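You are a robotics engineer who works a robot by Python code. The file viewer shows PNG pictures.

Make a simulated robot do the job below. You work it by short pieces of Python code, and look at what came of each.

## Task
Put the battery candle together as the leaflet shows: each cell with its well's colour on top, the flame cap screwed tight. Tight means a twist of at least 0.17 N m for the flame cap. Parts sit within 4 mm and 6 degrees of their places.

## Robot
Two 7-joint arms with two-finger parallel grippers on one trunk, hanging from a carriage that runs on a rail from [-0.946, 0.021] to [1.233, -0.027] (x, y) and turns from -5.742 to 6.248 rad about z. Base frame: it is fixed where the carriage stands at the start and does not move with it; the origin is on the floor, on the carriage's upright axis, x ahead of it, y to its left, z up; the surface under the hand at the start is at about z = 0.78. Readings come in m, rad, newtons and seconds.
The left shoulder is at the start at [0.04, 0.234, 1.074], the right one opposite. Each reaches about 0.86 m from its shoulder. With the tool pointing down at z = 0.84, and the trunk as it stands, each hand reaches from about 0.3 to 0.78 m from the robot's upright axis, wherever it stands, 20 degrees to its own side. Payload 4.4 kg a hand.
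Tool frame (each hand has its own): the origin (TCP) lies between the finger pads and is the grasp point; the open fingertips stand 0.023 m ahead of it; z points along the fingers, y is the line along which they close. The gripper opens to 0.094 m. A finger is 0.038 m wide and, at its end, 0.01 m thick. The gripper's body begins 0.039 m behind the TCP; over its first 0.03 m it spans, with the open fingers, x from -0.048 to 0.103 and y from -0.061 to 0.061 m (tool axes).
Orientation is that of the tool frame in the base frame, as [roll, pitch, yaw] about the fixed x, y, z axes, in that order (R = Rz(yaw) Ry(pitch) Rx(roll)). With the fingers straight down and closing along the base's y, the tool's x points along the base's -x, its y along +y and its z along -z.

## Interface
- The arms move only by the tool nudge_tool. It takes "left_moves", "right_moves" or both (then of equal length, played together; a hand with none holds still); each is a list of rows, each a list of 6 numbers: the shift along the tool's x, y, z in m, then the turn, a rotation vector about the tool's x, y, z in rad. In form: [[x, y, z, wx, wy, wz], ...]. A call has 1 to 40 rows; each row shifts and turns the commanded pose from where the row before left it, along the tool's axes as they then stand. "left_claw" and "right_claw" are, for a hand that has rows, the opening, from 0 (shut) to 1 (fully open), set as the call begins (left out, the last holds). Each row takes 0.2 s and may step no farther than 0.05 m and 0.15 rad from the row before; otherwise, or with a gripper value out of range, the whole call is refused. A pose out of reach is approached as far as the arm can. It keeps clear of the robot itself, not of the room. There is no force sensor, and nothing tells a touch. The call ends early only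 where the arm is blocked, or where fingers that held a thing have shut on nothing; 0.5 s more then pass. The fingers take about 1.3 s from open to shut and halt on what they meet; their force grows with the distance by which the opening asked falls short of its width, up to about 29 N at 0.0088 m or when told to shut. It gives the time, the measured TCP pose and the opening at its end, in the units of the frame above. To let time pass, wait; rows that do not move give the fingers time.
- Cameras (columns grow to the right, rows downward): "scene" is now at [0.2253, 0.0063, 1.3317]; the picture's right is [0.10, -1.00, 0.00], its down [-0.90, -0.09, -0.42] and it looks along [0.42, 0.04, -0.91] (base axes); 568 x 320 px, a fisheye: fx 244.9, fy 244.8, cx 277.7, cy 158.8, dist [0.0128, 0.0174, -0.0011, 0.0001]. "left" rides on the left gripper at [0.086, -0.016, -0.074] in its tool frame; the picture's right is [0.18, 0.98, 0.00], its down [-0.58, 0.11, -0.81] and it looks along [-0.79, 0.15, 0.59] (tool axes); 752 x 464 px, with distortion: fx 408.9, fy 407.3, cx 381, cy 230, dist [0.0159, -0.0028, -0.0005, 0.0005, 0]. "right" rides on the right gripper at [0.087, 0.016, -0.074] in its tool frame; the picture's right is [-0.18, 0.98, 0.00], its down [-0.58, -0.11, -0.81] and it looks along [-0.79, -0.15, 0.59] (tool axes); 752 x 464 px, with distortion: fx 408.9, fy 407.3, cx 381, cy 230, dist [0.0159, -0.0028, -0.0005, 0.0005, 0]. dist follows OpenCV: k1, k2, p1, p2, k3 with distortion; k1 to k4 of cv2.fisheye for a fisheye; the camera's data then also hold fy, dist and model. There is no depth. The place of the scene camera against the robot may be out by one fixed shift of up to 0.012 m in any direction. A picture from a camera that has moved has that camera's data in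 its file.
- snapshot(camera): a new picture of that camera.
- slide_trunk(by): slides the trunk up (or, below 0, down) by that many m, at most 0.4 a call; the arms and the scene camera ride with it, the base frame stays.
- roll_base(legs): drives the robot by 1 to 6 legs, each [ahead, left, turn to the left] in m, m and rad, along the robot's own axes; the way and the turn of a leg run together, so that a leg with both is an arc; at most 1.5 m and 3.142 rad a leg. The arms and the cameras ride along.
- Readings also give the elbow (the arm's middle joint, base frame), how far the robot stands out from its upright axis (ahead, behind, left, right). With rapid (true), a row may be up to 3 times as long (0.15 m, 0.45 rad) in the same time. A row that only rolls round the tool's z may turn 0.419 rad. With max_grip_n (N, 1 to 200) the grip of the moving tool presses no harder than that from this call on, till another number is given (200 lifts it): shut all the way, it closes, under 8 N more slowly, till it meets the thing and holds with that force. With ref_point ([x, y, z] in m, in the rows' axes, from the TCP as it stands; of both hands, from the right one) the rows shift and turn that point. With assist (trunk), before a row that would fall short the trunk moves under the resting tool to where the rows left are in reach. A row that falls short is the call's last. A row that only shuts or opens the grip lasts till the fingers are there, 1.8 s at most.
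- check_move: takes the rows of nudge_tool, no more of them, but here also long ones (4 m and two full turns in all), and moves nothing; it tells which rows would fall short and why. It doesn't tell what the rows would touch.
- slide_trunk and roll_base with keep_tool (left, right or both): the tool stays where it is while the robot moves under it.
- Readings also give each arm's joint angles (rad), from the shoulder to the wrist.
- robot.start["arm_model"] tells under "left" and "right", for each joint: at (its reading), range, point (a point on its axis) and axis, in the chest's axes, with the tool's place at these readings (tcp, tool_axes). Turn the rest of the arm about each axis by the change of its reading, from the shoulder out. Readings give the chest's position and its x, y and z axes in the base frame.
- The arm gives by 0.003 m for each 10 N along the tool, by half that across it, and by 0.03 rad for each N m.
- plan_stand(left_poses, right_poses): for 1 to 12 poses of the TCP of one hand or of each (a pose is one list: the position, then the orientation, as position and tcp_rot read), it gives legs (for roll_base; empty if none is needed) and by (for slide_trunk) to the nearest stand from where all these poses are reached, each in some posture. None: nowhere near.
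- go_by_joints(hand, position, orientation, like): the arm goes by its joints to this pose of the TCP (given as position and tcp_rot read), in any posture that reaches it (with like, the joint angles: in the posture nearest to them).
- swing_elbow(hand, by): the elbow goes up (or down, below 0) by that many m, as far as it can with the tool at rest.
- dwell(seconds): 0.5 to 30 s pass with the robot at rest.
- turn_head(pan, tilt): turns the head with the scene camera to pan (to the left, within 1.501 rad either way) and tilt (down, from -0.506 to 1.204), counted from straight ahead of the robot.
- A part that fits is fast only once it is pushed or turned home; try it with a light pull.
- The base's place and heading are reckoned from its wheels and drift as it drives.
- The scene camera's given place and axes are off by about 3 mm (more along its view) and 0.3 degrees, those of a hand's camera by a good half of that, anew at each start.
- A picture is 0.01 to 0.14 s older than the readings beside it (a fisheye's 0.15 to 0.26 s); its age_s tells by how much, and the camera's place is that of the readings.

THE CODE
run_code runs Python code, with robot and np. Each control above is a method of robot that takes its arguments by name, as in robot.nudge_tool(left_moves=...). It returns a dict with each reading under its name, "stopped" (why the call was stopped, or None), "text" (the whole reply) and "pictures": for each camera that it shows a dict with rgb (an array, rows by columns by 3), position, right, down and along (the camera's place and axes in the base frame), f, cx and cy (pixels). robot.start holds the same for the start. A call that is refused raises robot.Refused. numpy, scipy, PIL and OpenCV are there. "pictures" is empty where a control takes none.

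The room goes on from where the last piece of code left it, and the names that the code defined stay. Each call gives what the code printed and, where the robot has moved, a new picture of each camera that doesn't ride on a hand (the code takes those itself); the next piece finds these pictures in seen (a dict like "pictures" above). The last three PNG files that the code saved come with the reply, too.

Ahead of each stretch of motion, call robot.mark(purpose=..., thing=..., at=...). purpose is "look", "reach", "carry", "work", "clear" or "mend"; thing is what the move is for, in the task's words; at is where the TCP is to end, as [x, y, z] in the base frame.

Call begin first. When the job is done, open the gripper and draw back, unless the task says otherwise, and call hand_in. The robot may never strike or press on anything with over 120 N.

Request:
begin()

```text
The code runs in /workdir/runs/start0.
time: 0.0
left_position: [0.471, 0.315, 1.1064]
left_tcp_rot: [3.141, 0.0, -3.141]
left_opening: 0.0939
left_joint angles: [1.742, 0.974, -1.229, 1.824, 1.805, -2.011, 0.918]
left_elbow: [0.2692, 0.5313, 1.1231]
right_position: [0.6112, -0.108, 1.1546]
right_tcp_rot: [3.141, -0.001, 3.141]
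right_opening: 0.094
right_joint angles: [1.869, 0.288, -1.36, 1.077, -1.447, 1.963, -2.297]
right_elbow: [0.3902, -0.3104, 1.1902]
trunk travel left (down, up): [-0.291, 0.479]
robot x, y, heading: [0.0, 0.005, -0.0]
stands out: [0.666, 0.094, 0.606, 0.39]
chest position: [-0.0001, 0.0002, 1.0735]
chest axes: [[1.0, 0.0, 0.0], [0.0, 1.0, 0.0], [0.0, 0.0, 1.0]]
head pan, tilt: [0.096, 1.136]
at 0 s; pictures: scene
```

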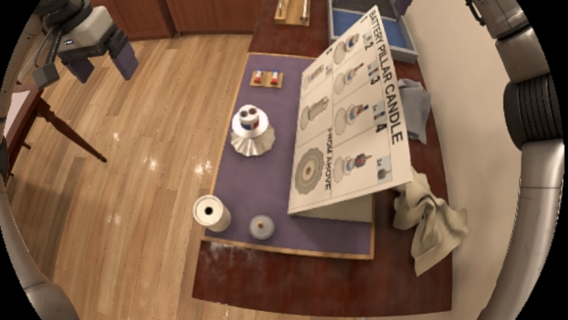

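```python
import cv2, json
from PIL import Image
print(robot.start.keys())
print(robot.start['arm_model'])
P={}
for c in ['scene','left','right']:
    r=robot.snapshot(camera=c)
    P[c]=r['pictures'][c]
    print(c,{k:v for k,v in P[c].items() if k!='rgb'})
im=Image.fromarray(P['scene']['rgb']); im.crop((170,0,470,300)).resize((1200,1200),Image.LANCZOS).save('s.png')
Image.fromarray(P['left']['rgb']).save('l.png');Image.fromarray(P['right']['rgb']).save('r.png')
```

```text
dict_keys(['stopped', 'text', 'time', 'left_position', 'left_tcp_rot', 'left_opening', 'left_joint angles', 'left_elbow', 'right_position', 'right_tcp_rot', 'right_opening', 'right_joint angles', 'right_elbow', 'trunk travel left (down, up)', 'robot x, y, heading', 'stands out', 'chest position', 'chest axes', 'head pan, tilt', 'pictures', 'arm_model'])
{'left': {'at': [1.74236, 0.97459, -1.22819, 1.82317, 1.80415, -2.0101, 0.91857], 'range': [[-1.15192, 2.96706], [-0.40143, 2.56563], [-2.56563, 2.56563], [0.03491, 2.51327], [-2.86234, 2.86234], [-2.00713, 2.00713], [-3.00197, 3.00197]], 'point': [[0.04, 0.1614, 0.0], [0.04, 0.2344, 0.0], [0.1022, 0.3273, 0.0108], [0.2694, 0.5277, 0.0504], [0.349, 0.4738, 0.1013], [0.4707, 0.3147, 0.1955], [0.4707, 0.3147, 0.1405]], 'axis': [[0.0, -1.0, 0.0], [-0.1708, 0.0, 0.9853], [-0.5532, -0.8275, -0.0959], [0.4348, -0.1886, -0.8805], [-0.5499, 0.7187, -0.4255], [-0.7944, -0.6074, 0.0005], [0.0003, 0.0005, 1.0]], 'slides': [False, False, False, False, False, False, False], 'tcp': [0.4706, 0.3146, 0.0335], 'tool_axes': [[-1.0, -0.0006, 0.0003], [-0.0006, 1.0, -0.0005], [-0.0003, -0.0005, -1.0]]}, 'right': {'at': [1.8689, 0.28798, -1.35891, 1.07652, -1.44723, 1.96315, -2.29773], 'range': [[-1.15192, 2.96706], [-0.40143, 2.56563], [-2.56563, 2.56563], [0.03491, 2.51327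], [-2.86234, 2.86234], [-2.00713, 2.00713], [-3.00197, 3.00197]], 'point': [[0.04, -0.1614, 0.0], [0.04, -0.2343, 0.0], [0.143, -0.2663, 0.0317], [0.3896, -0.3114, 0.1143], [0.4758, -0.2612, 0.1577], [0.6117, -0.1083, 0.2424], [0.6117, -0.1083, 0.1874]], 'axis': [[0.0, -1.0, 0.0], [0.2937, 0.0, -0.9559], [0.9166, -0.2839, 0.2816], [-0.3442, -0.2017, 0.917], [0.614, 0.6905, 0.3824], [-0.7473, 0.6645, 0.0001], [0.0, 0.0001, -1.0]], 'slides': [False, False, False, False, False, False, False], 'tcp': [0.6117, -0.1083, 0.0804], 'tool_axes': [[-1.0, -0.0001, 0.0], [-0.0001, 1.0, 0.0001], [0.0, 0.0001, -1.0]]}}
scene {'position': array([0.2253, 0.0063, 1.3317]), 'right': array([ 0.0961, -0.9954,  0.    ]), 'down': array([-0.9028, -0.0871, -0.421 ]), 'along': array([ 0.4191,  0.0404, -0.907 ]), 'f': 244.9, 'cx': 277.7, 'cy': 158.8, 'fy': 244.8, 'dist': array([ 0.0128,  0.0174, -0.0011,  0.0001]), 'model': 'fisheye', 'age_s': 0.194}
left {'position': array([0.3852, 0.299 , 1.1822]), 'right': array([-0.1841,  0.9829,  0.001 ]), 'down': array([0.5806, 0.108 , 0.807 ]), 'along': array([ 0.7931,  0.1492, -0.5905]), 'f': 408.9, 'cx': 381.0, 'cy': 230.0, 'fy': 407.3, 'dist': array([ 0.0159, -0.0028, -0.0005,  0.0005,  0.    ]), 'model': 'radial', 'age_s': 0.066}
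right {'position': array([ 0.5251, -0.092 ,  1.2301]), 'right': array([1.854e-01, 9.826e-01, 9.000e-04]), 'down': array([ 0.5802, -0.1103,  0.807 ]), 'along': array([ 0.7931, -0.1491, -0.5905]), 'f': 408.9, 'cx': 381.0, 'cy': 230.0, 'fy': 407.3, 'dist': array([ 0.0159, -0.0028, -0.0005,  0.0005,  0.    ]), 'model': 'radial', 'age_s': 0.091}
at 0 s; pictures: s.png, l.png, r.png
```

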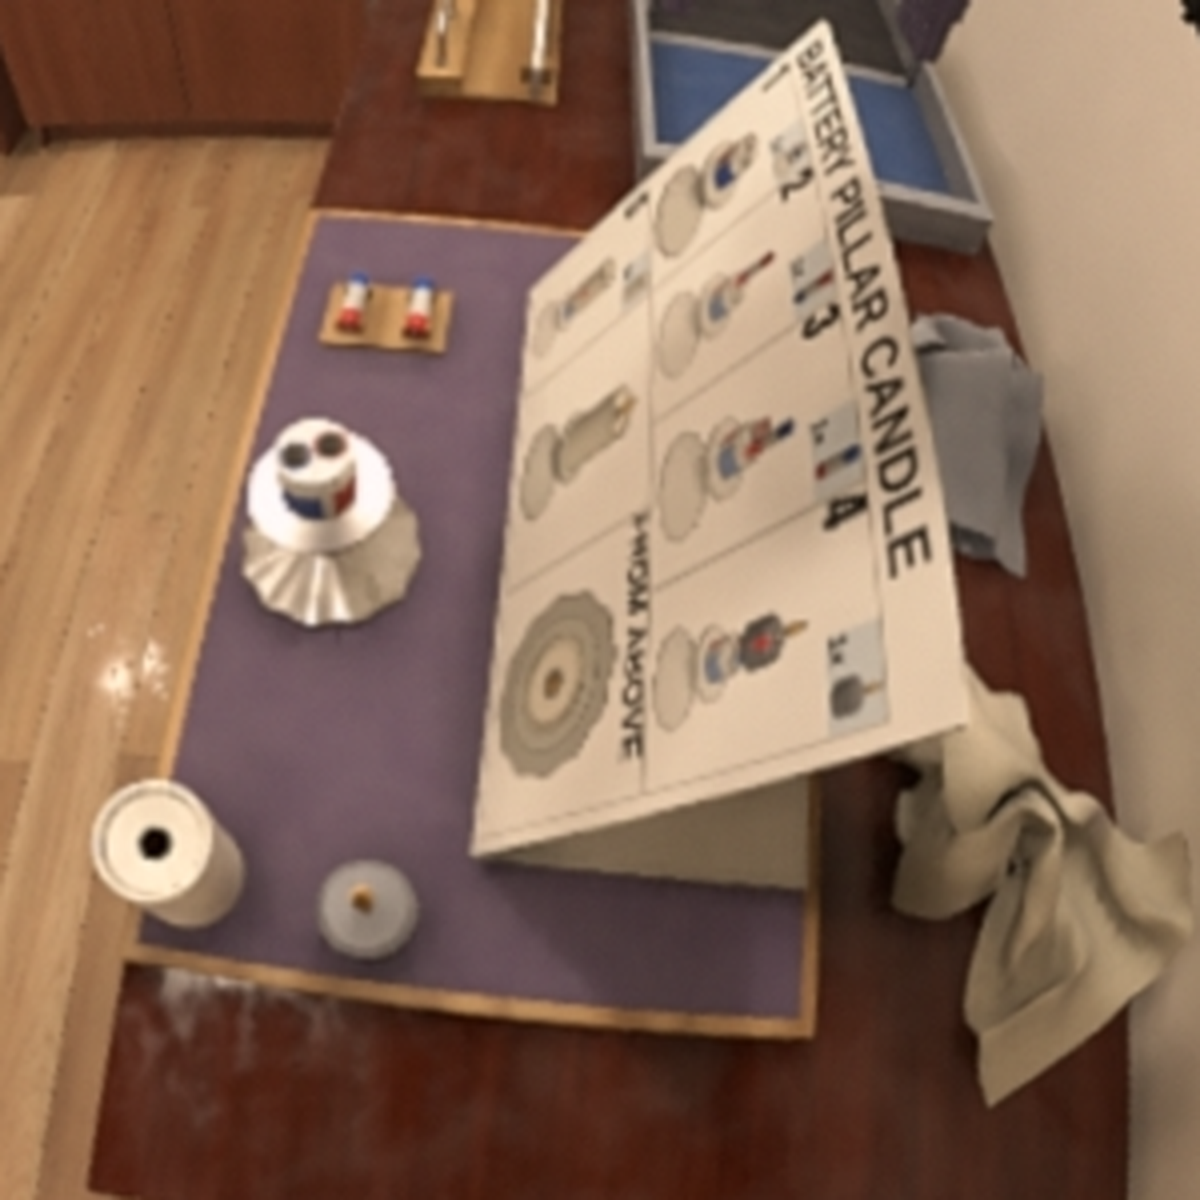

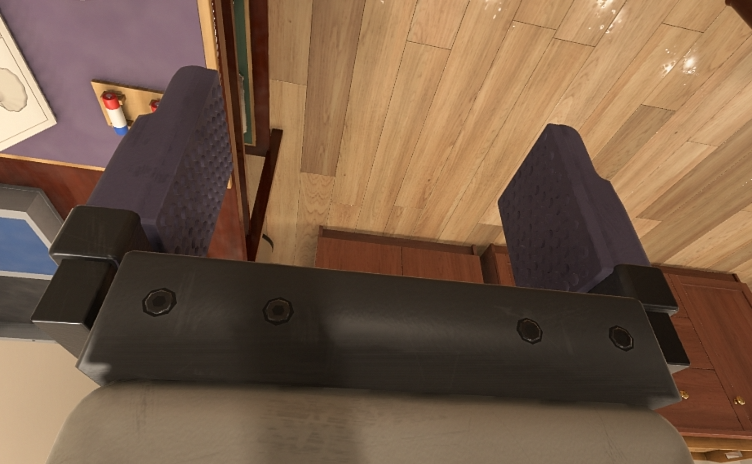

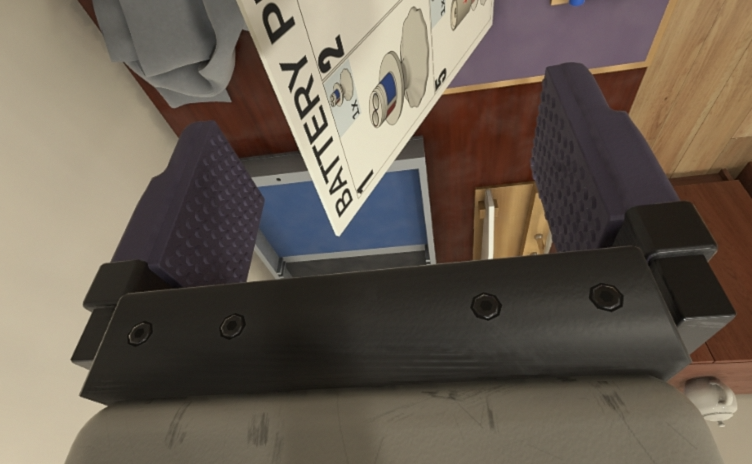

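```python
from scipy.spatial.transform import Rotation as Rot
np.set_printoptions(precision=4,suppress=True)
def Kmat(p): return np.array([[p['f'],0,p['cx']],[0,p.get('fy',p['f']),p['cy']],[0,0,1.]])
def Rc(p): return np.array([p['right'],p['down'],p['along']]).T
def ray(p,uv):
    uv=np.array(uv,float).reshape(-1,1,2)
    if p['model']=='fisheye': n=cv2.fisheye.undistortPoints(uv,Kmat(p),np.array(p['dist']))
    else: n=cv2.undistortPoints(uv,Kmat(p),np.array(p['dist']))
    n=n.reshape(-1,2); d=np.c_[n,np.ones(len(n))]@Rc(p).T
    d/=np.linalg.norm(d,axis=1)[:,None]
    return d[0] if len(d)==1 else d
def proj(p,X):
    X=np.array(X,float).reshape(-1,3); c=(X-p['position'])@Rc(p)
    if p['model']=='fisheye':
        r=np.hypot(c[:,0],c[:,1]); th=np.arctan2(r,c[:,2]); k=p['dist']
        td=th*(1+k[0]*th**2+k[1]*th**4+k[2]*th**6+k[3]*th**8)
        s=td/np.maximum(r,1e-12)
        uv=np.c_[p['f']*c[:,0]*s+p['cx'],p['fy']*c[:,1]*s+p['cy']]
    else:
        uv=cv2.projectPoints(c,np.zeros(3),np.zeros(3),Kmat(p),np.array(p['dist']))[0].reshape(-1,2)
    return uv[0] if len(uv)==1 else uv
def onz(p,uv,z):
    d=ray(p,uv)
    if d.ndim==1: return p['position']+d*(z-p['position'][2])/d[2]
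    return p['position']+d*((z-p['position'][2])/d[:,2])[:,None]
def tri(obs):
    A=np.zeros((3,3));b=np.zeros(3)
    for p,uv in obs:
        d=ray(p,uv);M=np.eye(3)-np.outer(d,d);A+=M;b+=M@p['position']
    X=np.linalg.solve(A,b)
    return X,[np.round(proj(p,X)-uv,1) for p,uv in obs]
def crop(p,box,s,name,grid=10,pts=None):
    rgb=p['rgb'] if isinstance(p,dict) else p
    x0,y0,x1,y1=box
    im=cv2.resize(np.ascontiguousarray(rgb[y0:y1,x0:x1]),None,fx=s,fy=s,interpolation=cv2.INTER_CUBIC)
    if grid:
        for x in range((x0//grid+1)*grid,x1,grid):
            X=int((x-x0+.5)*s); cv2.line(im,(X,0),(X,8),(0,255,0),1); cv2.putText(im,str(x),(X-12,20),0,0.38,(0,255,0),1)
        for y in range((y0//grid+1)*grid,y1,grid):
            Y=int((y-y0+.5)*s); cv2.line(im,(0,Y),(8,Y),(0,255,0),1); cv2.putText(im,str(y),(10,Y+4),0,0.38,(0,255,0),1)
    if pts is not None:
        for q in np.array(pts).reshape(-1,2):
            cv2.circle(im,(int((q[0]-x0+.5)*s),int((q[1]-y0+.5)*s)),1,(0,255,255),-1)
    Image.fromarray(im).save(name); return im
S0=P['scene'];L0=P['left'];R0=P['right']
print('leaflet top far corner',tri([(S0,(376,4.5)),(R0,(337,236))]))
print('leaflet bottom far corner',tri([(S0,(302,73)),(L0,(56,123))]))
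print('cell red end',tri([(S0,(274,83)),(L0,(110,97))]))
print('holder corner',tri([(S0,(281.5,87.5)),(L0,(91,82))]))
for n,uv in dict(sleeve=(217,218),cap=(262,227),base=(253,136),c1=(258,76),c2=(275,77),lf1=(288,213),lf2=(302,73),tray1=(201,239),tray2=(373,259),tray3=(248,53)).items(): print(n,onz(S0,uv,0.785))
crop(S0,(220,55,300,165),10,'a.png')
crop(S0,(185,185,285,250),10,'b.png')
src=np.float32([[376,4.5],[412,180],[288,213],[302,73]])
n=ray(S0,src)@Rc(S0); n=n[:,:2]/n[:,2:]
W,H=1300,900
Hm=cv2.getPerspectiveTransform(np.float32([[0,0],[W,0],[W,H],[0,H]]),np.float32(n))
g=np.stack(np.meshgrid(np.arange(W),np.arange(H)),-1).reshape(-1,2)
q=np.c_[g,np.ones(len(g))]@Hm.T; q/=q[:,2:]
uv=proj(S0,S0['position']+q@Rc(S0).T).reshape(H,W,2).astype(np.float32)
Image.fromarray(cv2.remap(S0['rgb'],uv[...,0],uv[...,1],cv2.INTER_CUBIC)).save('c.png')
```

```text
leaflet top far corner (array([ 0.734 , -0.1604,  1.0755]), [array([0.1, 0. ]), array([0.3, 0.1])])
leaflet bottom far corner (array([ 0.7645, -0.0156,  0.7967]), [array([0. , 0.1]), array([-0. ,  0.3])])
cell red end (array([0.7065, 0.0634, 0.8051]), [array([0., 0.]), array([-0.,  0.])])
holder corner (array([0.7021, 0.0413, 0.7918]), [array([-0. ,  0.2]), array([-0.1,  0.7])])
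sleeve [0.3156 0.1548 0.785 ]
cap [0.3075 0.0494 0.785 ]
base [0.5366 0.1006 0.785 ]
c1 [0.7503 0.1175 0.785 ]
c2 [0.7503 0.0652 0.785 ]
lf1 [ 0.3454 -0.0056  0.785 ]
lf2 [ 0.7768 -0.0161  0.785 ]
tray1 [0.2617 0.1844 0.785 ]
tray2 [ 0.2497 -0.208   0.785 ]
tray3 [0.8574 0.1672 0.785 ]
at 0 s; pictures: a.png, b.png, c.png
```

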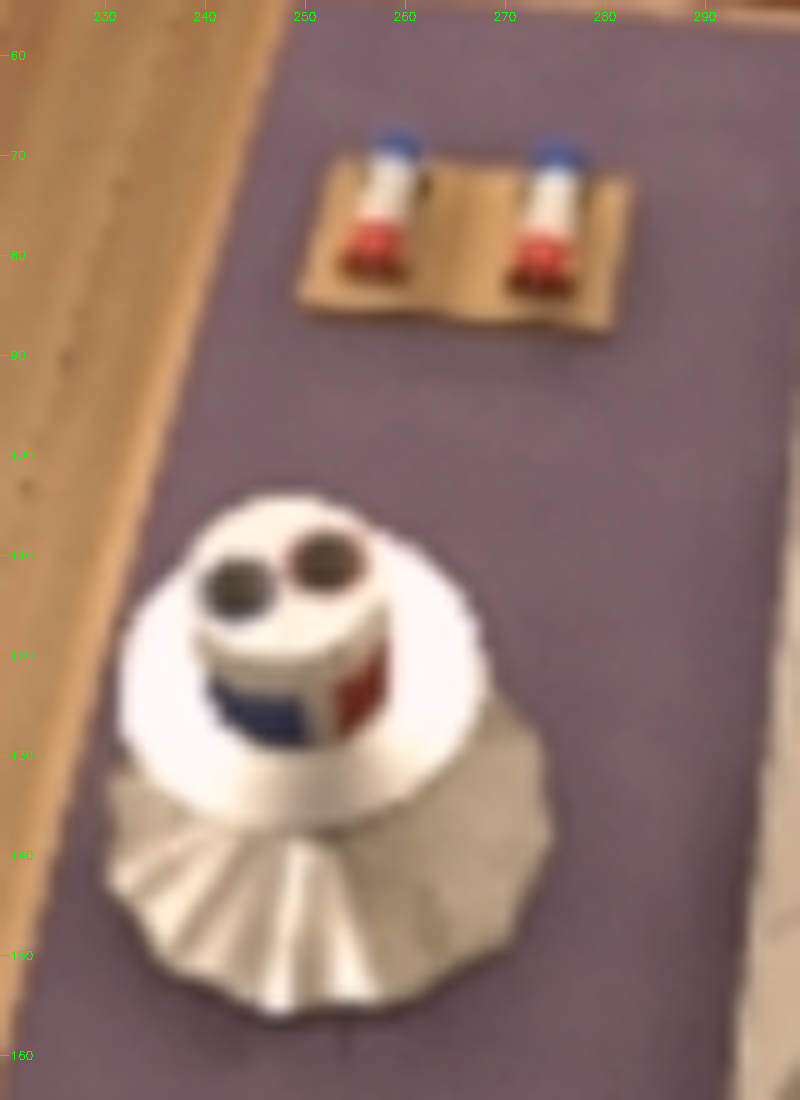

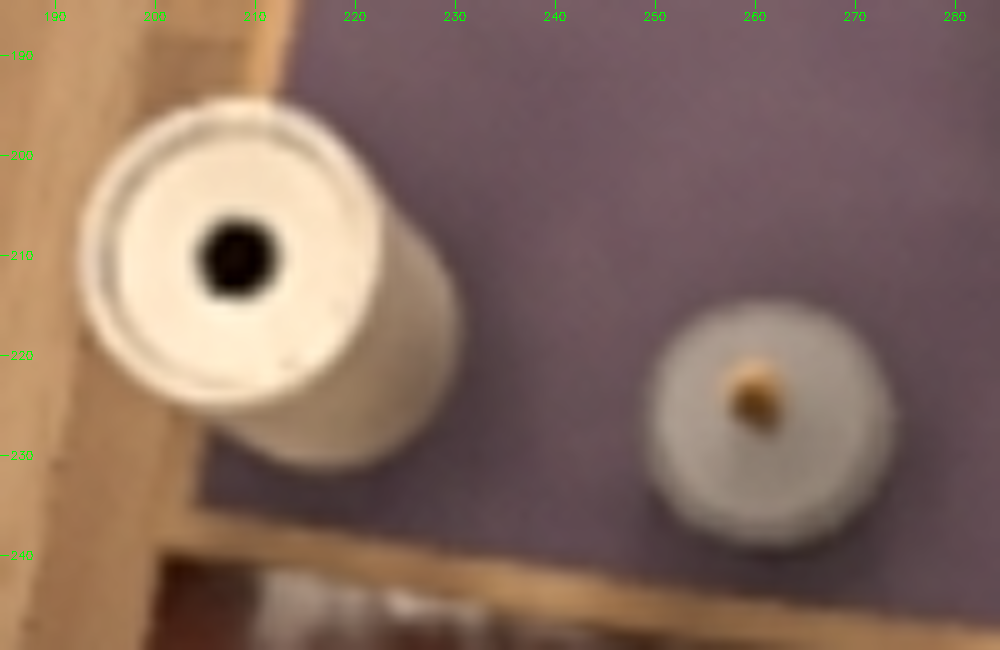

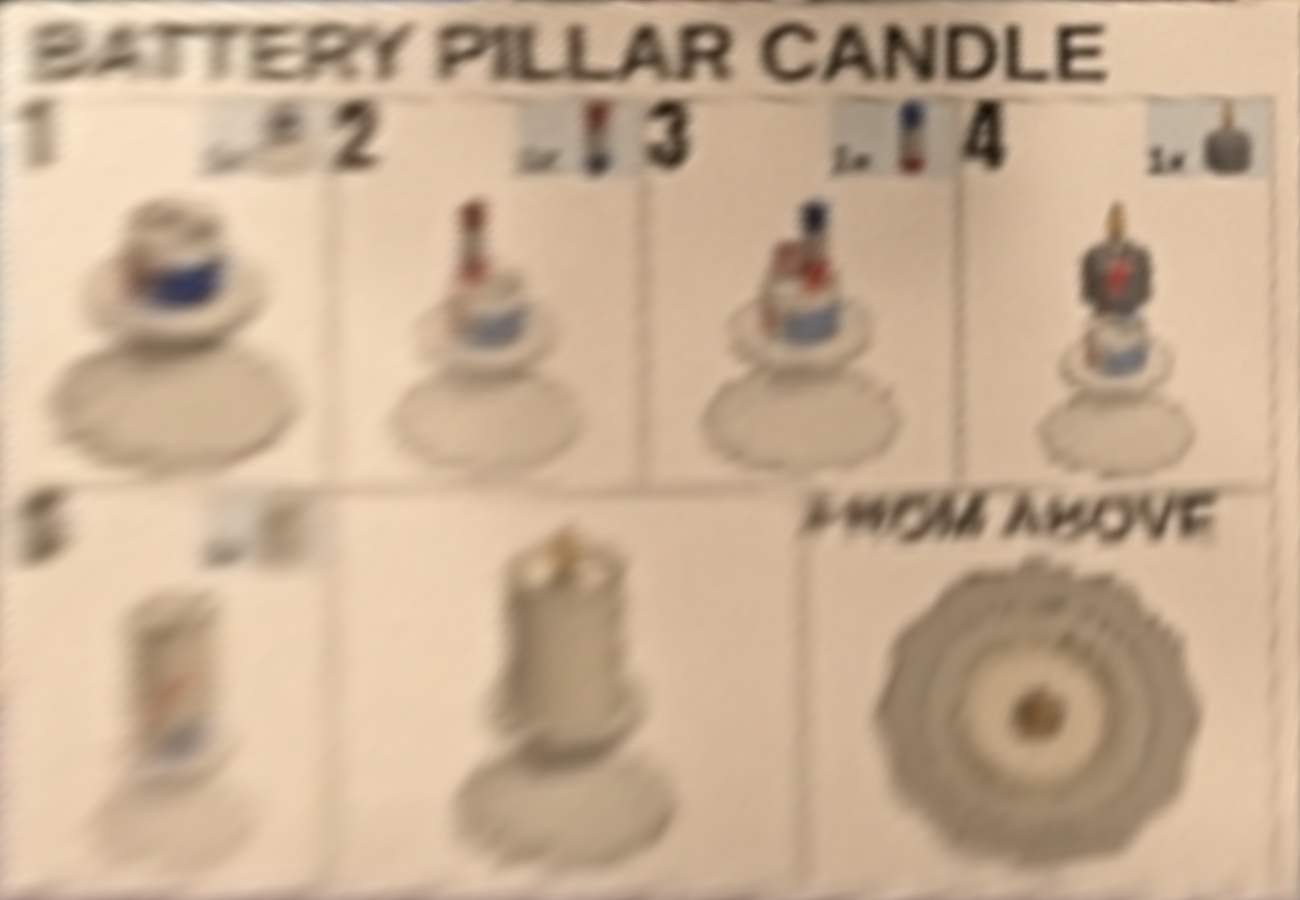

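```python
def avg(cam,n=6):
    ps=[robot.snapshot(camera=cam)['pictures'][cam] for i in range(n)]
    p=dict(ps[-1]); p['rgb']=np.mean([q['rgb'].astype(float) for q in ps],0).round().astype(np.uint8); return p
r=robot.snapshot(camera='left'); print(r['text'])
crop(L0,(80,65,180,150),10,'a.png')
crop(L0,(480,110,690,310),5,'b.png',grid=20)
im=crop(R0,(320,0,500,160),6,'c.png',grid=0)
st=robot.start
def pose(r,h): return np.array(r[h+'_position']),Rot.from_euler('xyz',r[h+'_tcp_rot']).as_matrix()
for n,uv in dict(top=(248.5,112),plate=(249.5,122),foot=(252.5,137)).items():
    print(n,[onz(S0,uv,z) for z in (0.79,0.85,0.88,0.9)])
```

```text
taken
top [array([0.608 , 0.1231, 0.79  ]), array([0.5656, 0.1102, 0.85  ]), array([0.5444, 0.1037, 0.88  ]), array([0.5302, 0.0994, 0.9   ])]
plate [array([0.5756, 0.1153, 0.79  ]), array([0.5368, 0.1032, 0.85  ]), array([0.5174, 0.0972, 0.88  ]), array([0.5045, 0.0932, 0.9   ])]
foot [array([0.5307, 0.1005, 0.79  ]), array([0.4968, 0.0901, 0.85  ]), array([0.4799, 0.0849, 0.88  ]), array([0.4687, 0.0814, 0.9   ])]
at 0 s; pictures: a.png, b.png, c.png
```

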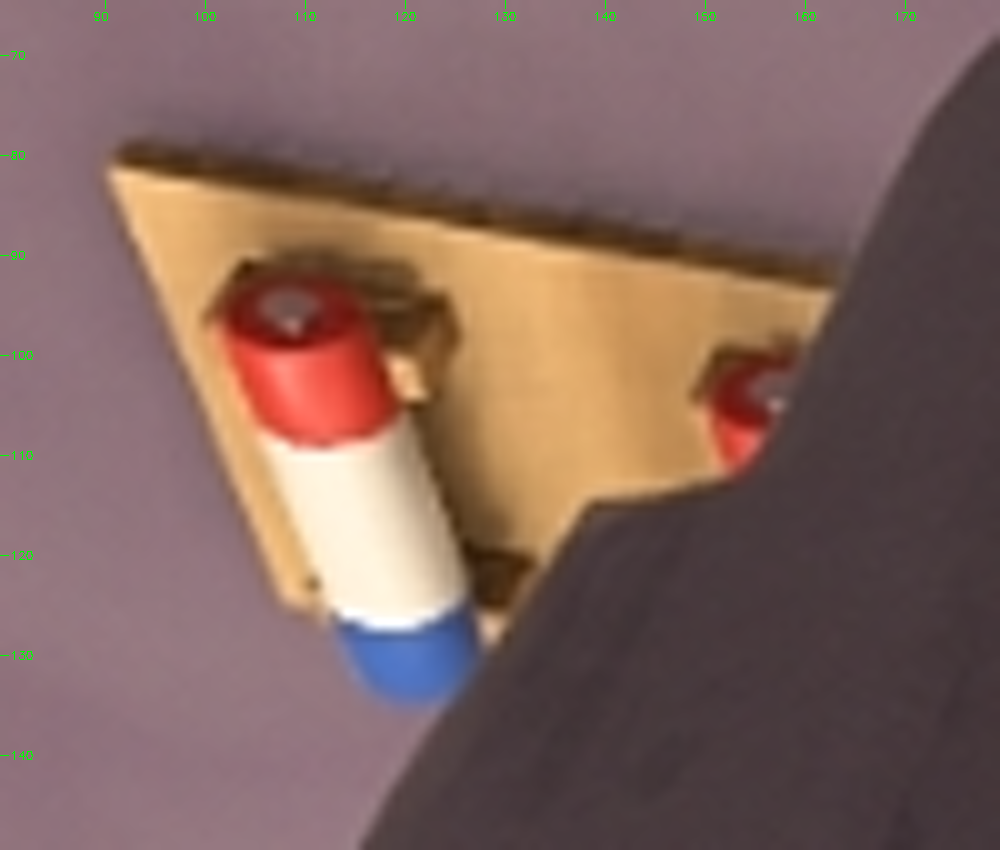

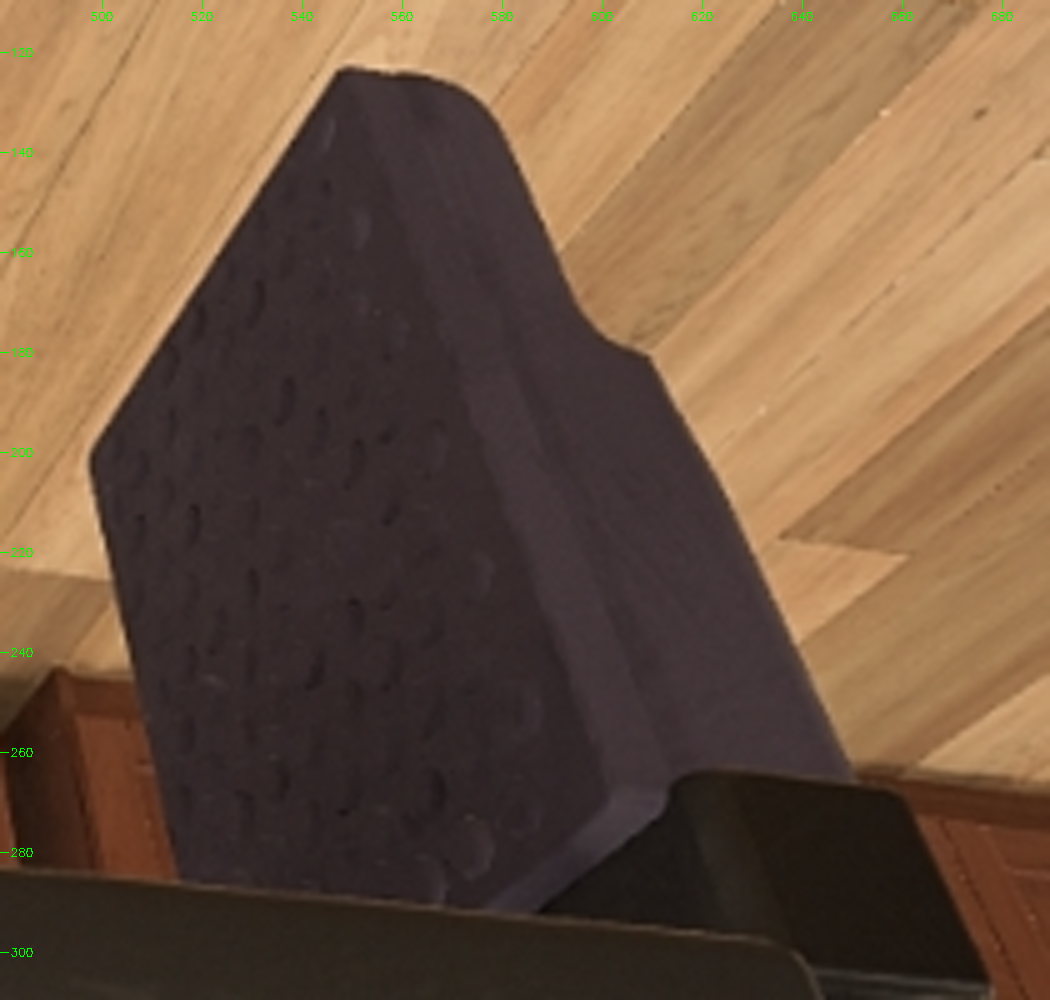

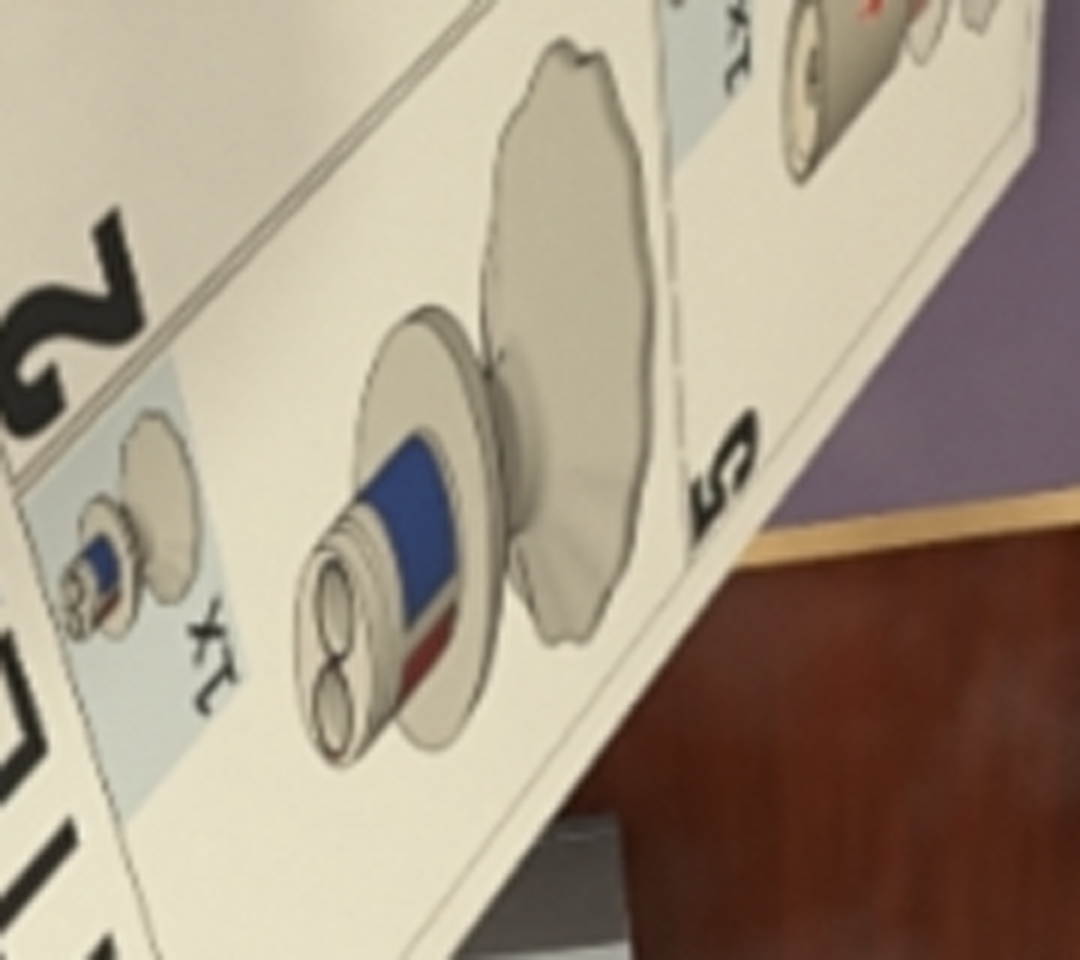

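```python
pL,RL=pose(st,'left'); pR,RR=pose(st,'right')
def intool(p,pos,R):
    q=dict(p); q['position']=R.T@(p['position']-pos)
    for k in('right','down','along'): q[k]=R.T@p[k]
    return q
LT=intool(L0,pL,RL); RT=intool(R0,pR,RR)
print({k:LT[k] for k in('position','right','down','along')});print({k:RT[k] for k in('position','right','down','along')})
def onplane(p,uv,ax,v):
    d=ray(p,uv); return p['position']+d*(v-p['position'][ax])/d[ax]
for uv in [(548,123),(497,201),(601,268),(515,286),(577,291)]: print(uv,onplane(LT,uv,1,0.047))
for uv in [(108.5,95.5),(121.5,130),(157,103)]: print(uv,onz(L0,uv,0.802))
print(tri([(S0,(273.5,82)),(L0,(108.7,95.3))]),tri([(S0,(256.6,80.3)),(L0,(157.3,103))]),tri([(S0,(275.3,68.3)),(L0,(121.5,134.6))]))
AM=st['arm_model']
def fk(h,q,full=False):
    m=AM[h]; R=np.eye(3); t=np.zeros(3); pts=[];axs=[]
    for i in range(7):
        a=np.array(m['axis'][i]);a/=np.linalg.norm(a); p=np.array(m['point'][i])
        pts.append(R@p+t); axs.append(R@a)
        Ri=cv2.Rodrigues(a*(q[i]-m['at'][i]))[0]
        t=t+R@(p-Ri@p); R=R@Ri
    pos=R@np.array(m['tcp'])+t; Rt=R@np.array(m['tool_axes']).T
    return (pos,Rt,np.array(pts),np.array(axs)) if full else (pos,Rt)
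def rv(R): return Rot.from_matrix(R).as_rotvec()
def ik(h,pos,R,q0,it=80):
    lo,hi=np.array(AM[h]['range']).T; q=np.clip(np.array(q0,float),lo,hi); mid=(lo+hi)/2; hw=(hi-lo)/2
    for k in range(it):
        p,Rt,pts,ax=fk(h,q,True)
        e=np.r_[pos-p,0.3*rv(R@Rt.T)]
        J=np.vstack([np.cross(ax,p-pts).T,0.3*ax.T])
        Jp=J.T@np.linalg.inv(J@J.T+1e-4*np.eye(6))
        g=-((q-mid)/hw)**7*0.5*(k<it-8)
        dq=Jp@e+(np.eye(7)-Jp@J)@g
        dq*=min(1,0.3/np.abs(dq).max()); q=np.clip(q+dq,lo,hi)
    return q,np.linalg.norm(e),np.min(np.minimum(q-lo,hi-q))
def ori(az,tilt,cam_up=True):
    # fingers point toward azimuth az (deg), tilted from straight down by tilt (deg); camera side up or low
    a,t=np.radians([az,tilt]); f=np.array([np.cos(a),np.sin(a),0]);u=np.array([0,0,1.])
    z=np.sin(t)*f-np.cos(t)*u; x=np.cos(t)*f+np.sin(t)*u
    if not cam_up: x=-x
    return np.array([x,np.cross(z,x),z]).T
def Rz(a): return Rot.from_euler('z',a).as_matrix()
rng=np.random.default_rng(0)
def sols(h,pos,R,chest,head=0,n=14):
    lo,hi=np.array(AM[h]['range']).T; out=[]
    for i in range(n):
        q0=AM[h]['at'] if i==0 else rng.uniform(lo,hi)
        q,e,m=ik(h,Rz(-head)@(np.array(pos)-chest),Rz(-head)@R,q0)
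        if e<1e-3 and not any(np.abs(q-o[0]).max()<0.6 for o in out): out.append((q,m,Rz(head)@fk(h,q,True)[2][3]+chest))
    return out
ch=np.array([0.15,0,1.15])
for n,h,p,R in [('pick1','left',(0.72,0.063,0.82),ori(0,20,False)),('ins1','left',(0.53,0.11,0.94),ori(-64,70)),('pick2','left',(0.74,0.115,0.82),ori(180,20,False)),
  ('pick1b','left',(0.72,0.063,0.82),ori(0,45,True)),('insb','left',(0.53,0.11,0.94),ori(-64,45,False)),('pick2b','left',(0.74,0.115,0.82),ori(180,45,True)),
  ('hold','left',(0.53,0.1,0.83),ori(-64,80)),('cap','right',(0.307,0.05,0.82),ori(0,0,False)),('screw','right',(0.53,0.1,0.93),ori(0,0,False)),('sleeveL','left',(0.315,0.155,0.87),ori(0,0,False)),('sleeveR','right',(0.315,0.155,0.87),ori(0,0,False))]:
    print(n)
    for q,m,e in sols(h,p,R,ch): print('   ',q.round(2),round(m,2),e.round(2))
```

```text
{'position': array([ 0.0858, -0.0159, -0.0758]), 'right': array([ 0.1835,  0.983 , -0.0004]), 'down': array([-0.5807,  0.1081, -0.8069]), 'along': array([-0.7932,  0.1484,  0.5906])}
{'position': array([ 0.0862,  0.016 , -0.0754]), 'right': array([-0.1848,  0.9827, -0.0005]), 'down': array([-0.5795, -0.1095, -0.8076]), 'along': array([-0.7938, -0.149 ,  0.5896])}
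(548, 123) [0.0172 0.047  0.0212]
(497, 201) [-0.0193  0.047   0.0214]
(601, 268) [ 0.017   0.047  -0.0285]
(515, 286) [-0.0197  0.047  -0.0135]
(577, 291) [ 0.0072  0.047  -0.0292]
(108.5, 95.5) [0.7073 0.0605 0.802 ]
(121.5, 130) [0.7557 0.059  0.802 ]
(157, 103) [0.7077 0.1092 0.802 ]
(array([0.7031, 0.0647, 0.8099]), [array([-0.1,  0.7]), array([-0.2,  2. ])]) (array([0.7028, 0.1134, 0.8121]), [array([-0.1,  1. ]), array([-0.3,  2.7])]) (array([0.7529, 0.0646, 0.8162]), [array([-0.1,  0.9]), array([-0.2,  2.3])])
pick1
    [ 1.21  0.41 -1.56  1.59  0.9  -1.33  1.27] 0.68 [0.52 0.35 1.02]
    [ 1.38  0.39 -1.8   1.59 -2.13  1.18 -1.76] 0.74 [0.54 0.35 1.07]
ins1
    [-0.    0.1  -0.01  2.4   1.06 -1.47  2.53] 0.11 [0.22 0.27 0.78]
    [ 1.26  1.08 -1.81  2.4  -0.01 -0.29 -1.97] 0.11 [0.38 0.55 1.08]
    [ 0.19  0.76 -0.5   2.4  -2.08  0.79 -0.2 ] 0.11 [0.27 0.48 0.88]
pick2
    [ 1.38  0.28 -1.77  1.02 -1.36  1.52  0.72] 0.49 [0.55 0.31 1.07]
pick1b
    [ 1.41  0.38 -1.99  1.75 -2.68  1.18  1.82] 0.18 [0.54 0.35 1.08]
    [ 0.26 -0.24 -0.25  1.75  2.79  1.29  0.21] 0.07 [0.31 0.14 0.81]
    [ 1.09  0.45 -1.57  1.75  0.32 -1.31 -1.65] 0.69 [0.5  0.37 0.99]
insb
    [ 0.99  0.97 -1.27  2.43  0.98 -0.93  0.34] 0.08 [0.39 0.53 1.03]
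    [ 0.23  0.24 -0.22  2.43 -2.26  1.81  2.85] 0.08 [0.3  0.32 0.8 ]
    [-1.07  2.46  0.58  2.43  0.13 -0.39  1.56] 0.08 [0.47 0.46 1.27]
pick2b
hold
    [ 0.49  0.95 -1.25  2.12  1.91  0.03  1.99] 0.39 [0.31 0.52 0.94]
    [ 0.28  0.89 -0.99  2.12 -1.69  0.12 -0.76] 0.39 [0.28 0.51 0.91]
    [-0.18  0.33 -0.21  2.12 -1.79  0.88 -1.02] 0.39 [0.16 0.35 0.79]
    [-0.2   0.23 -0.14  2.12  1.33 -0.99  2.09] 0.39 [0.15 0.31 0.79]
    [ 0.46  0.95 -1.22  2.12 -0.9  -0.02 -1.49] 0.39 [0.31 0.52 0.94]
cap
    [ 1.24 -0.07 -1.99  2.29 -2.07  1.51 -0.7 ] 0.23 [ 0.54 -0.18  1.02]
    [ 1.12 -0.02 -1.91  2.29  1.02 -1.64  2.37] 0.23 [ 0.52 -0.2   0.98]
screw
    [ 1.61  0.04 -1.77  1.82 -1.58  1.37 -1.36] 0.44 [ 0.57 -0.22  1.16]
    [ 1.58  0.04 -1.75  1.82  1.54 -1.4   1.78] 0.45 [ 0.57 -0.22  1.15]
sleeveL
sleeveR
    [ 1.31 -0.3  -1.82  2.03 -1.87  1.53 -0.78] 0.1 [ 0.53 -0.09  1.05]
at 0 s; pictures: none, as the robot has not moved
```

```python
X=np.array([0.715,0.062,0.803])
for i in range(3): print(i,proj(L0,X+np.eye(3)[i]*0.001)-proj(L0,X))
S0a=avg('scene',8)
crop(S0a,(10,0,150,100),7,'a.png')
L0a=avg('left',8); g=(255*(L0a['rgb']/255.)**0.6).astype(np.uint8); crop(g,(95,82,145,140),18,'b.png',grid=5)
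def eul(R): return Rot.from_matrix(R).as_euler('xyz').tolist()
print(robot.plan_stand(left_poses=[[0.705,0.061,0.825]+eul(ori(0,0,False)),[0.755,0.11,0.825]+eul(ori(180,0,False)),[0.53,0.11,0.94]+eul(ori(-64,90))],right_poses=[[0.307,0.05,0.82]+eul(ori(0,0,False)),[0.53,0.1,0.93]+eul(ori(0,0,False))]))
print(robot.check_move(left_moves=[[-0.15,-0.25,0.15,0,0,0]]))
```

```text
0 [0.3122 0.7569]
1 [0.9985 0.1466]
2 [-0.3527  0.5685]
solution.py:74: UserWarning: Gimbal lock detected. Setting third angle to zero since it is not possible to uniquely determine all angles.
{'stopped': None, 'text': 'legs: [[0.1499, -0.0033, 0.0], [0.0, 0.0, -0.262]]\nby: 0.1', 'legs': [[0.1499, -0.0033, 0.0], [0.0, 0.0, -0.262]], 'by': 0.1, 'pictures': {}}
{'stopped': None, 'text': 'every row is in reach', 'every row is in reach': '', 'pictures': {}}
at 0 s; pictures: scene, a.png, b.png
```

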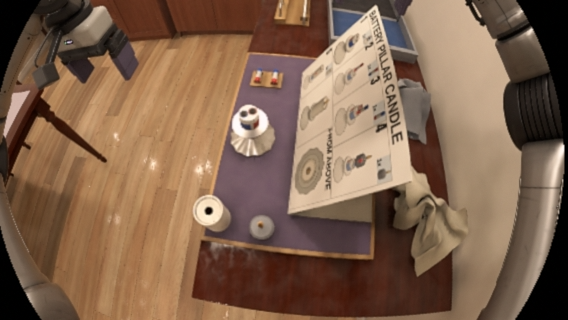

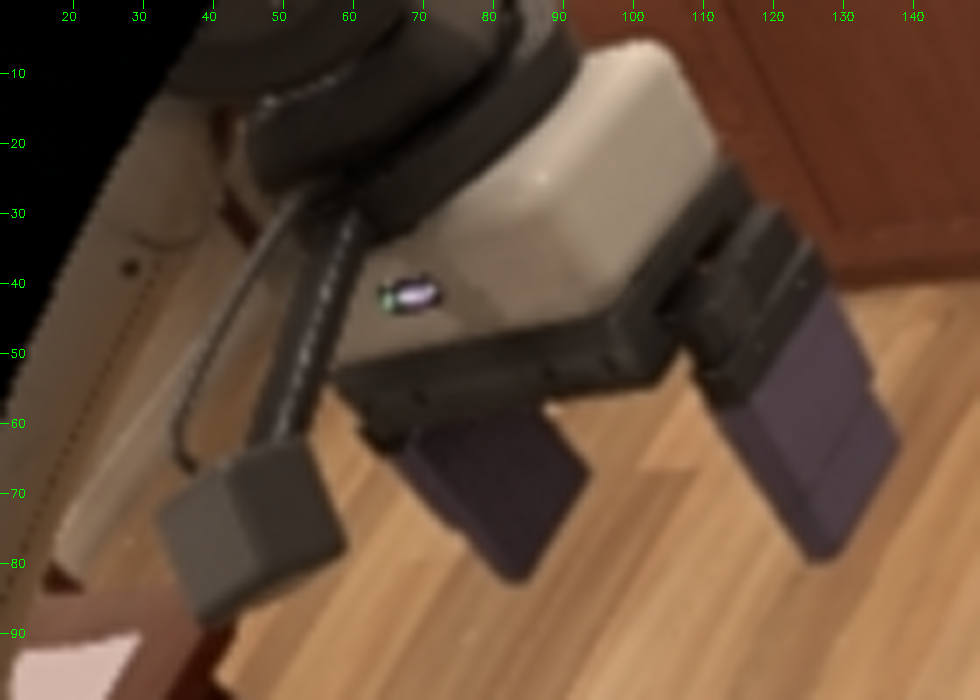

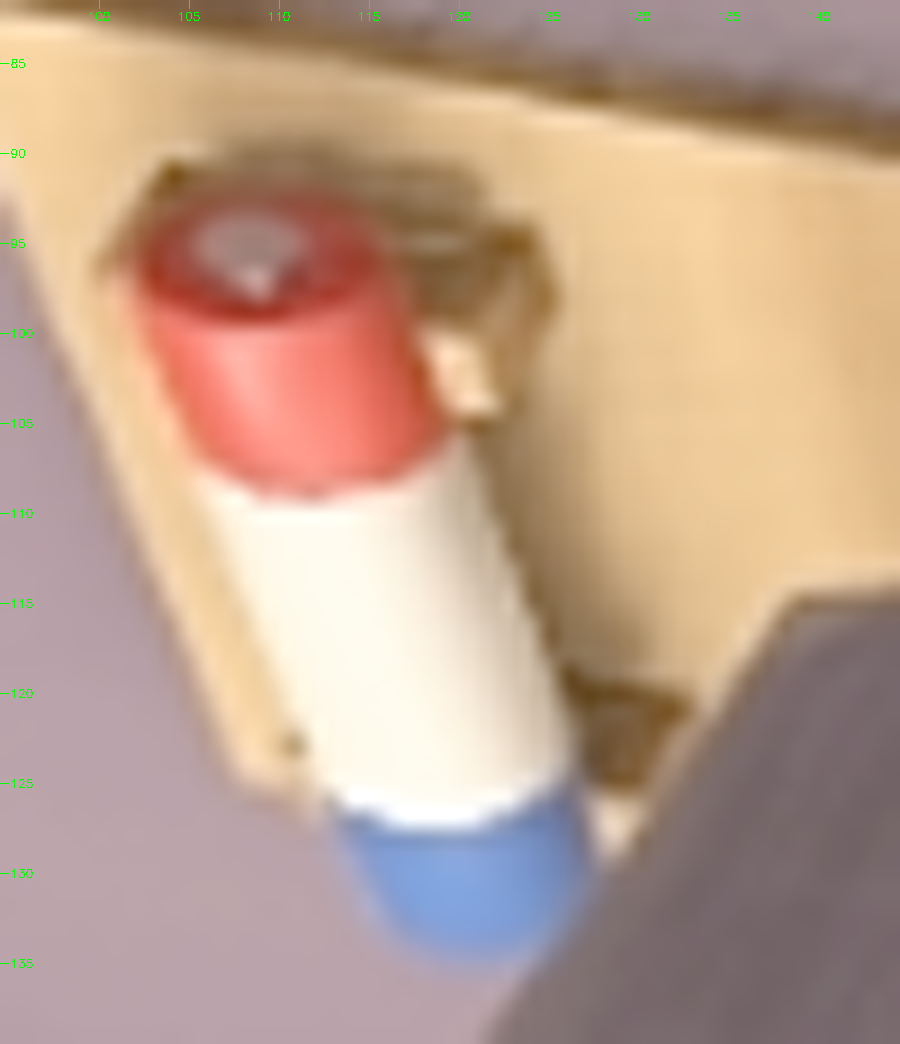

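```python
from scipy.spatial.transform import Slerp
def interp(p0,R0_,p1,R1,n):
    w=rv(R0_.T@R1)
    return [(np.array(p0)+(np.array(p1)-np.array(p0))*k/n,R0_@Rot.from_rotvec(w*k/n).as_matrix()) for k in range(1,n+1)]
def sim(h,q,way,chest,verbose=False,n=8):
    p,R=fk(h,q); p=p+chest; worst=9;we=0
    for (p1,R1) in way:
        for pp,RR_ in interp(p,R,p1,R1,n):
            q,e,m=ik(h,pp-chest,RR_,q,it=14); worst=min(worst,m);we=max(we,e)
        if verbose: print(np.array(p1),q.round(2),round(m,2),round(e,4),(fk(h,q,True)[2][3]+chest).round(2))
        p,R=np.array(p1),R1
    return round(worst,2),round(we,4)
def rollz(R,a): return R@Rz(a)
def way_(sg,az=150): return [((0.70,0.061,0.93),ori(0,25,False)),((0.72,0.061,0.828),ori(0,42,False)),((0.72,0.061,0.92),ori(0,35,False)),((0.555,0.08,0.95),ori(az,48)),((0.68,0.1,0.96),rollz(ori(170,35),sg*1.57)),((0.74,0.11,0.90),ori(180,35,False)),((0.74,0.11,0.828),ori(180,42,False)),((0.72,0.13,0.95),ori(180,25,False)),((0.515,0.13,0.95),ori(-50,48))]
for bx,cz in [(0.2,1.2),(0.25,1.2),(0.25,1.28),(0.3,1.3),(0.3,1.36)]:
    print(bx,cz,[sim('left',np.array(AM['left']['at']),way_(sg),np.array([bx,0,cz])) for sg in(1,-1)])
for sg in (1,-1): print(sim('left',np.array(AM['left']['at']),way_(sg),np.array([0.25,0,1.28]),True))
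ST=intool(S0,pL,RL)
for uv in [(39,89),(58.5,77.5),(32,73),(45,65),(53,61),(50,80)]:
    print(uv,[onplane(ST,uv,1,y) for y in(-0.035,0.0)])
print('rail corner',tri([(ST,(102,53.5)),(LT,(127,252))]),tri([(ST,(97,44)),(LT,(76,370))]),'finger',tri([(ST,(127,79.5)),(LT,(181,68))]))
```

```text
0.2 1.2 [(np.float64(0.0), np.float64(0.0639)), (np.float64(0.0), np.float64(0.2685))]
0.25 1.2 [(np.float64(0.0), np.float64(0.1361)), (np.float64(0.0), np.float64(0.2882))]
0.25 1.28 [(np.float64(0.0), np.float64(0.0228)), (np.float64(0.0), np.float64(0.3017))]
0.3 1.3 [(np.float64(0.0), np.float64(0.0326)), (np.float64(0.0), np.float64(0.3195))]
0.3 1.36 [(np.float64(0.11), np.float64(0.0)), (np.float64(0.0), np.float64(0.3305))]
[0.7   0.061 0.93 ] [ 1.2   0.48 -1.77  2.    0.67 -1.41  1.67] 0.52 0.0 [0.61 0.38 1.15]
[0.72  0.061 0.828] [ 0.74  0.45 -1.54  1.77  0.03 -1.32  1.53] 0.69 0.0 [0.53 0.37 1.02]
[0.72  0.061 0.92 ] [ 0.82  0.47 -1.39  1.97  0.29 -1.54  1.39] 0.47 0.0 [0.55 0.38 1.05]
[0.555 0.08  0.95 ] [ 1.35  0.31 -1.96  1.82  1.95 -1.64  0.98] 0.37 0.0 [0.64 0.32 1.19]
[0.68 0.1  0.96] [ 1.37  0.42 -1.82  1.58  1.89 -1.58 -0.61] 0.42 0.0 [0.64 0.36 1.2 ]
[0.74 0.11 0.9 ] [ 1.23  0.35 -1.73  1.22  1.83 -1.6  -2.29] 0.41 0.0 [0.63 0.34 1.15]
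[0.74  0.11  0.828] [ 1.09  0.21 -1.7   0.87  1.81 -1.67 -2.49] 0.34 0.0 [0.62 0.28 1.1 ]
[0.72 0.13 0.95] [ 1.32  0.52 -1.72  1.57  1.73 -1.51 -2.11] 0.49 0.0 [0.62 0.39 1.19]
[0.515 0.13  0.95 ] [ 0.75  1.05 -1.75  2.51 -0.1  -0.9  -2.13] 0.0 0.0228 [0.43 0.54 1.12]
(np.float64(0.0), np.float64(0.0228))
[0.7   0.061 0.93 ] [ 1.2   0.48 -1.77  2.    0.67 -1.41  1.67] 0.52 0.0 [0.61 0.38 1.15]
[0.72  0.061 0.828] [ 0.74  0.45 -1.54  1.77  0.03 -1.32  1.53] 0.69 0.0 [0.53 0.37 1.02]
[0.72  0.061 0.92 ] [ 0.82  0.47 -1.39  1.97  0.29 -1.54  1.39] 0.47 0.0 [0.55 0.38 1.05]
[0.555 0.08  0.95 ] [ 1.35  0.31 -1.96  1.82  1.95 -1.64  0.98] 0.37 0.0 [0.64 0.32 1.19]
[0.68 0.1  0.96] [ 1.43  0.4  -1.91  1.58  1.95 -1.52  2.5 ] 0.49 0.0 [0.64 0.35 1.22]
[0.74 0.11 0.9 ] [ 1.76 -0.05 -2.57  1.31  2.86 -1.03  3.  ] 0.0 0.2526 [0.66 0.2  1.33]
[0.74  0.11  0.828] [ 1.45 -0.03 -2.57  0.93  2.82 -1.27  3.  ] 0.0 0.1911 [0.66 0.21 1.21]
[0.72 0.13 0.95] [ 2.03 -0.07 -2.57  1.69  2.86 -0.72  3.  ] 0.0 0.3017 [0.63 0.19 1.42]
[0.515 0.13  0.95 ] [ 1.23  0.92 -2.3   2.51  2.84  0.96  1.42] 0.0 0.0226 [0.51 0.52 1.18]
(np.float64(0.0), np.float64(0.3017))
(39, 89) [array([ 0.1268, -0.035 , -0.0949]), array([ 0.1115,  0.    , -0.0781])]
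(58.5, 77.5) [array([ 0.0984, -0.035 , -0.0804]), array([ 0.0796,  0.    , -0.0618])]
(32, 73) [array([ 0.1193, -0.035 , -0.1134]), array([ 0.1031,  0.    , -0.0991])]
(45, 65) [array([ 0.1008, -0.035 , -0.1054]), array([ 0.0822,  0.    , -0.0901])]
(53, 61) [array([ 0.0895, -0.035 , -0.0997]), array([ 0.0694,  0.    , -0.0836])]
(50, 80) [array([ 0.109 , -0.035 , -0.0886]), array([ 0.0915,  0.    , -0.0711])]
rail corner (array([ 0.0281, -0.0428, -0.0453]), [array([0.4, 1.9]), array([-0.4, 19.1])]) (array([ 0.0261, -0.0435, -0.0619]), [array([0.8, 1.8]), array([ 0.3, 23.6])]) finger (array([ 0.0222, -0.0524,  0.0137]), [array([ 0. , -0.3]), array([ 0.3, -2.2])])
at 0 s; pictures: none, as the robot has not moved
```

```python
w=way_(1,140); w[-1]=((0.515,0.13,0.95),ori(-66,48))
print(sim('left',np.array(AM['left']['at']),w,np.array([0.25,-0.005,1.304]),True))
robot.mark(purpose='reach',thing='first cell',at=[0.72,0.061,0.828])
r=robot.slide_trunk(by=0.23); print(r['text'])
S1=avg('scene',4)
r=robot.roll_base(legs=[[0.25,-0.0055,0]]); print(r['text'])
S2=avg('scene',6); last=r
print({k:v for k,v in S2.items() if k!='rgb'})
crop(S2,(200,140,320,320),6,'a.png')
```

```text
[0.7   0.061 0.93 ] [ 1.14  0.49 -1.75  1.96  0.62 -1.39  1.64] 0.55 0.0 [0.6  0.38 1.15]
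[0.72  0.061 0.828] [ 0.68  0.44 -1.5   1.71 -0.02 -1.26  1.51] 0.74 0.0 [0.51 0.36 1.03]
[0.72  0.061 0.92 ] [ 0.73  0.47 -1.33  1.93  0.23 -1.49  1.33] 0.51 0.0 [0.53 0.37 1.05]
[0.555 0.08  0.95 ] [ 1.34  0.25 -2.03  1.79  1.88 -1.67  0.85] 0.34 0.0 [0.65 0.29 1.21]
[0.68 0.1  0.96] [ 1.32  0.42 -1.82  1.55  1.85 -1.57 -0.64] 0.43 0.0 [0.63 0.35 1.21]
[0.74 0.11 0.9 ] [ 1.18  0.34 -1.72  1.17  1.79 -1.59 -2.33] 0.42 0.0 [0.62 0.33 1.16]
[0.74  0.11  0.828] [ 1.04  0.18 -1.68  0.77  1.77 -1.66 -2.55] 0.34 0.0 [0.61 0.26 1.11]
[0.72 0.13 0.95] [ 1.27  0.52 -1.71  1.53  1.69 -1.5  -2.14] 0.51 0.0 [0.61 0.39 1.2 ]
[0.515 0.13  0.95 ] [ 0.92  1.08 -1.92  2.44  0.05 -0.57 -2.35] 0.07 0.0 [0.45 0.55 1.17]
(np.float64(0.07), np.float64(0.0))
time: 3.5
left_position: [0.4715, 0.3146, 1.3376]
left_tcp_rot: [3.141, 0.0, -3.14]
left_opening: 0.0939
left_joint angles: [1.738, 0.976, -1.225, 1.824, 1.803, -2.011, 0.92]
left_elbow: [0.2707, 0.5279, 1.3541]
right_position: [0.6117, -0.1093, 1.3847]
right_tcp_rot: [3.141, -0.001, 3.141]
right_opening: 0.094
right_joint angles: [1.866, 0.288, -1.354, 1.079, -1.45, 1.965, -2.297]
right_elbow: [0.3888, -0.3109, 1.4172]
trunk travel left (down, up): [-0.521, 0.249]
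robot x, y, heading: [0.0, 0.005, -0.0]
stands out: [0.666, 0.094, 0.606, 0.39]
chest position: [0.0004, 0.0, 1.3046]
chest axes: [[1.0, 0.0, 0.0], [0.0, 1.0, 0.0], [0.0, 0.0, 1.0]]
head pan, tilt: [0.096, 1.136]
time: 5.6
left_position: [0.716, 0.3097, 1.3376]
left_tcp_rot: [3.141, 0.0, -3.141]
left_opening: 0.0939
left_joint angles: [1.74, 0.974, -1.225, 1.824, 1.803, -2.011, 0.918]
left_elbow: [0.5165, 0.5238, 1.3537]
right_position: [0.8567, -0.1139, 1.3852]
right_tcp_rot: [3.141, -0.001, 3.141]
right_opening: 0.094
right_joint angles: [1.866, 0.288, -1.354, 1.077, -1.45, 1.965, -2.297]
right_elbow: [0.6356, -0.3129, 1.4195]
trunk travel left (down, up): [-0.521, 0.249]
robot x, y, heading: [0.248, -0.0026, -0.0]
stands out: [0.666, 0.094, 0.606, 0.39]
chest position: [0.2475, -0.0047, 1.3047]
chest axes: [[1.0, 0.0001, 0.0002], [-0.0001, 1.0, 0.0002], [-0.0002, -0.0002, 1.0]]
head pan, tilt: [0.096, 1.136]
{'position': array([0.4715, 0.0012, 1.5622]), 'right': array([ 0.0962, -0.9954, -0.0002]), 'down': array([-0.9028, -0.0871, -0.4212]), 'along': array([ 0.4192,  0.0406, -0.907 ]), 'f': 244.9, 'cx': 277.7, 'cy': 158.8, 'fy': 244.8, 'dist': array([ 0.0128,  0.0174, -0.0011,  0.0001]), 'model': 'fisheye', 'age_s': 0.222}
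at 6 s; pictures: scene, a.png
```

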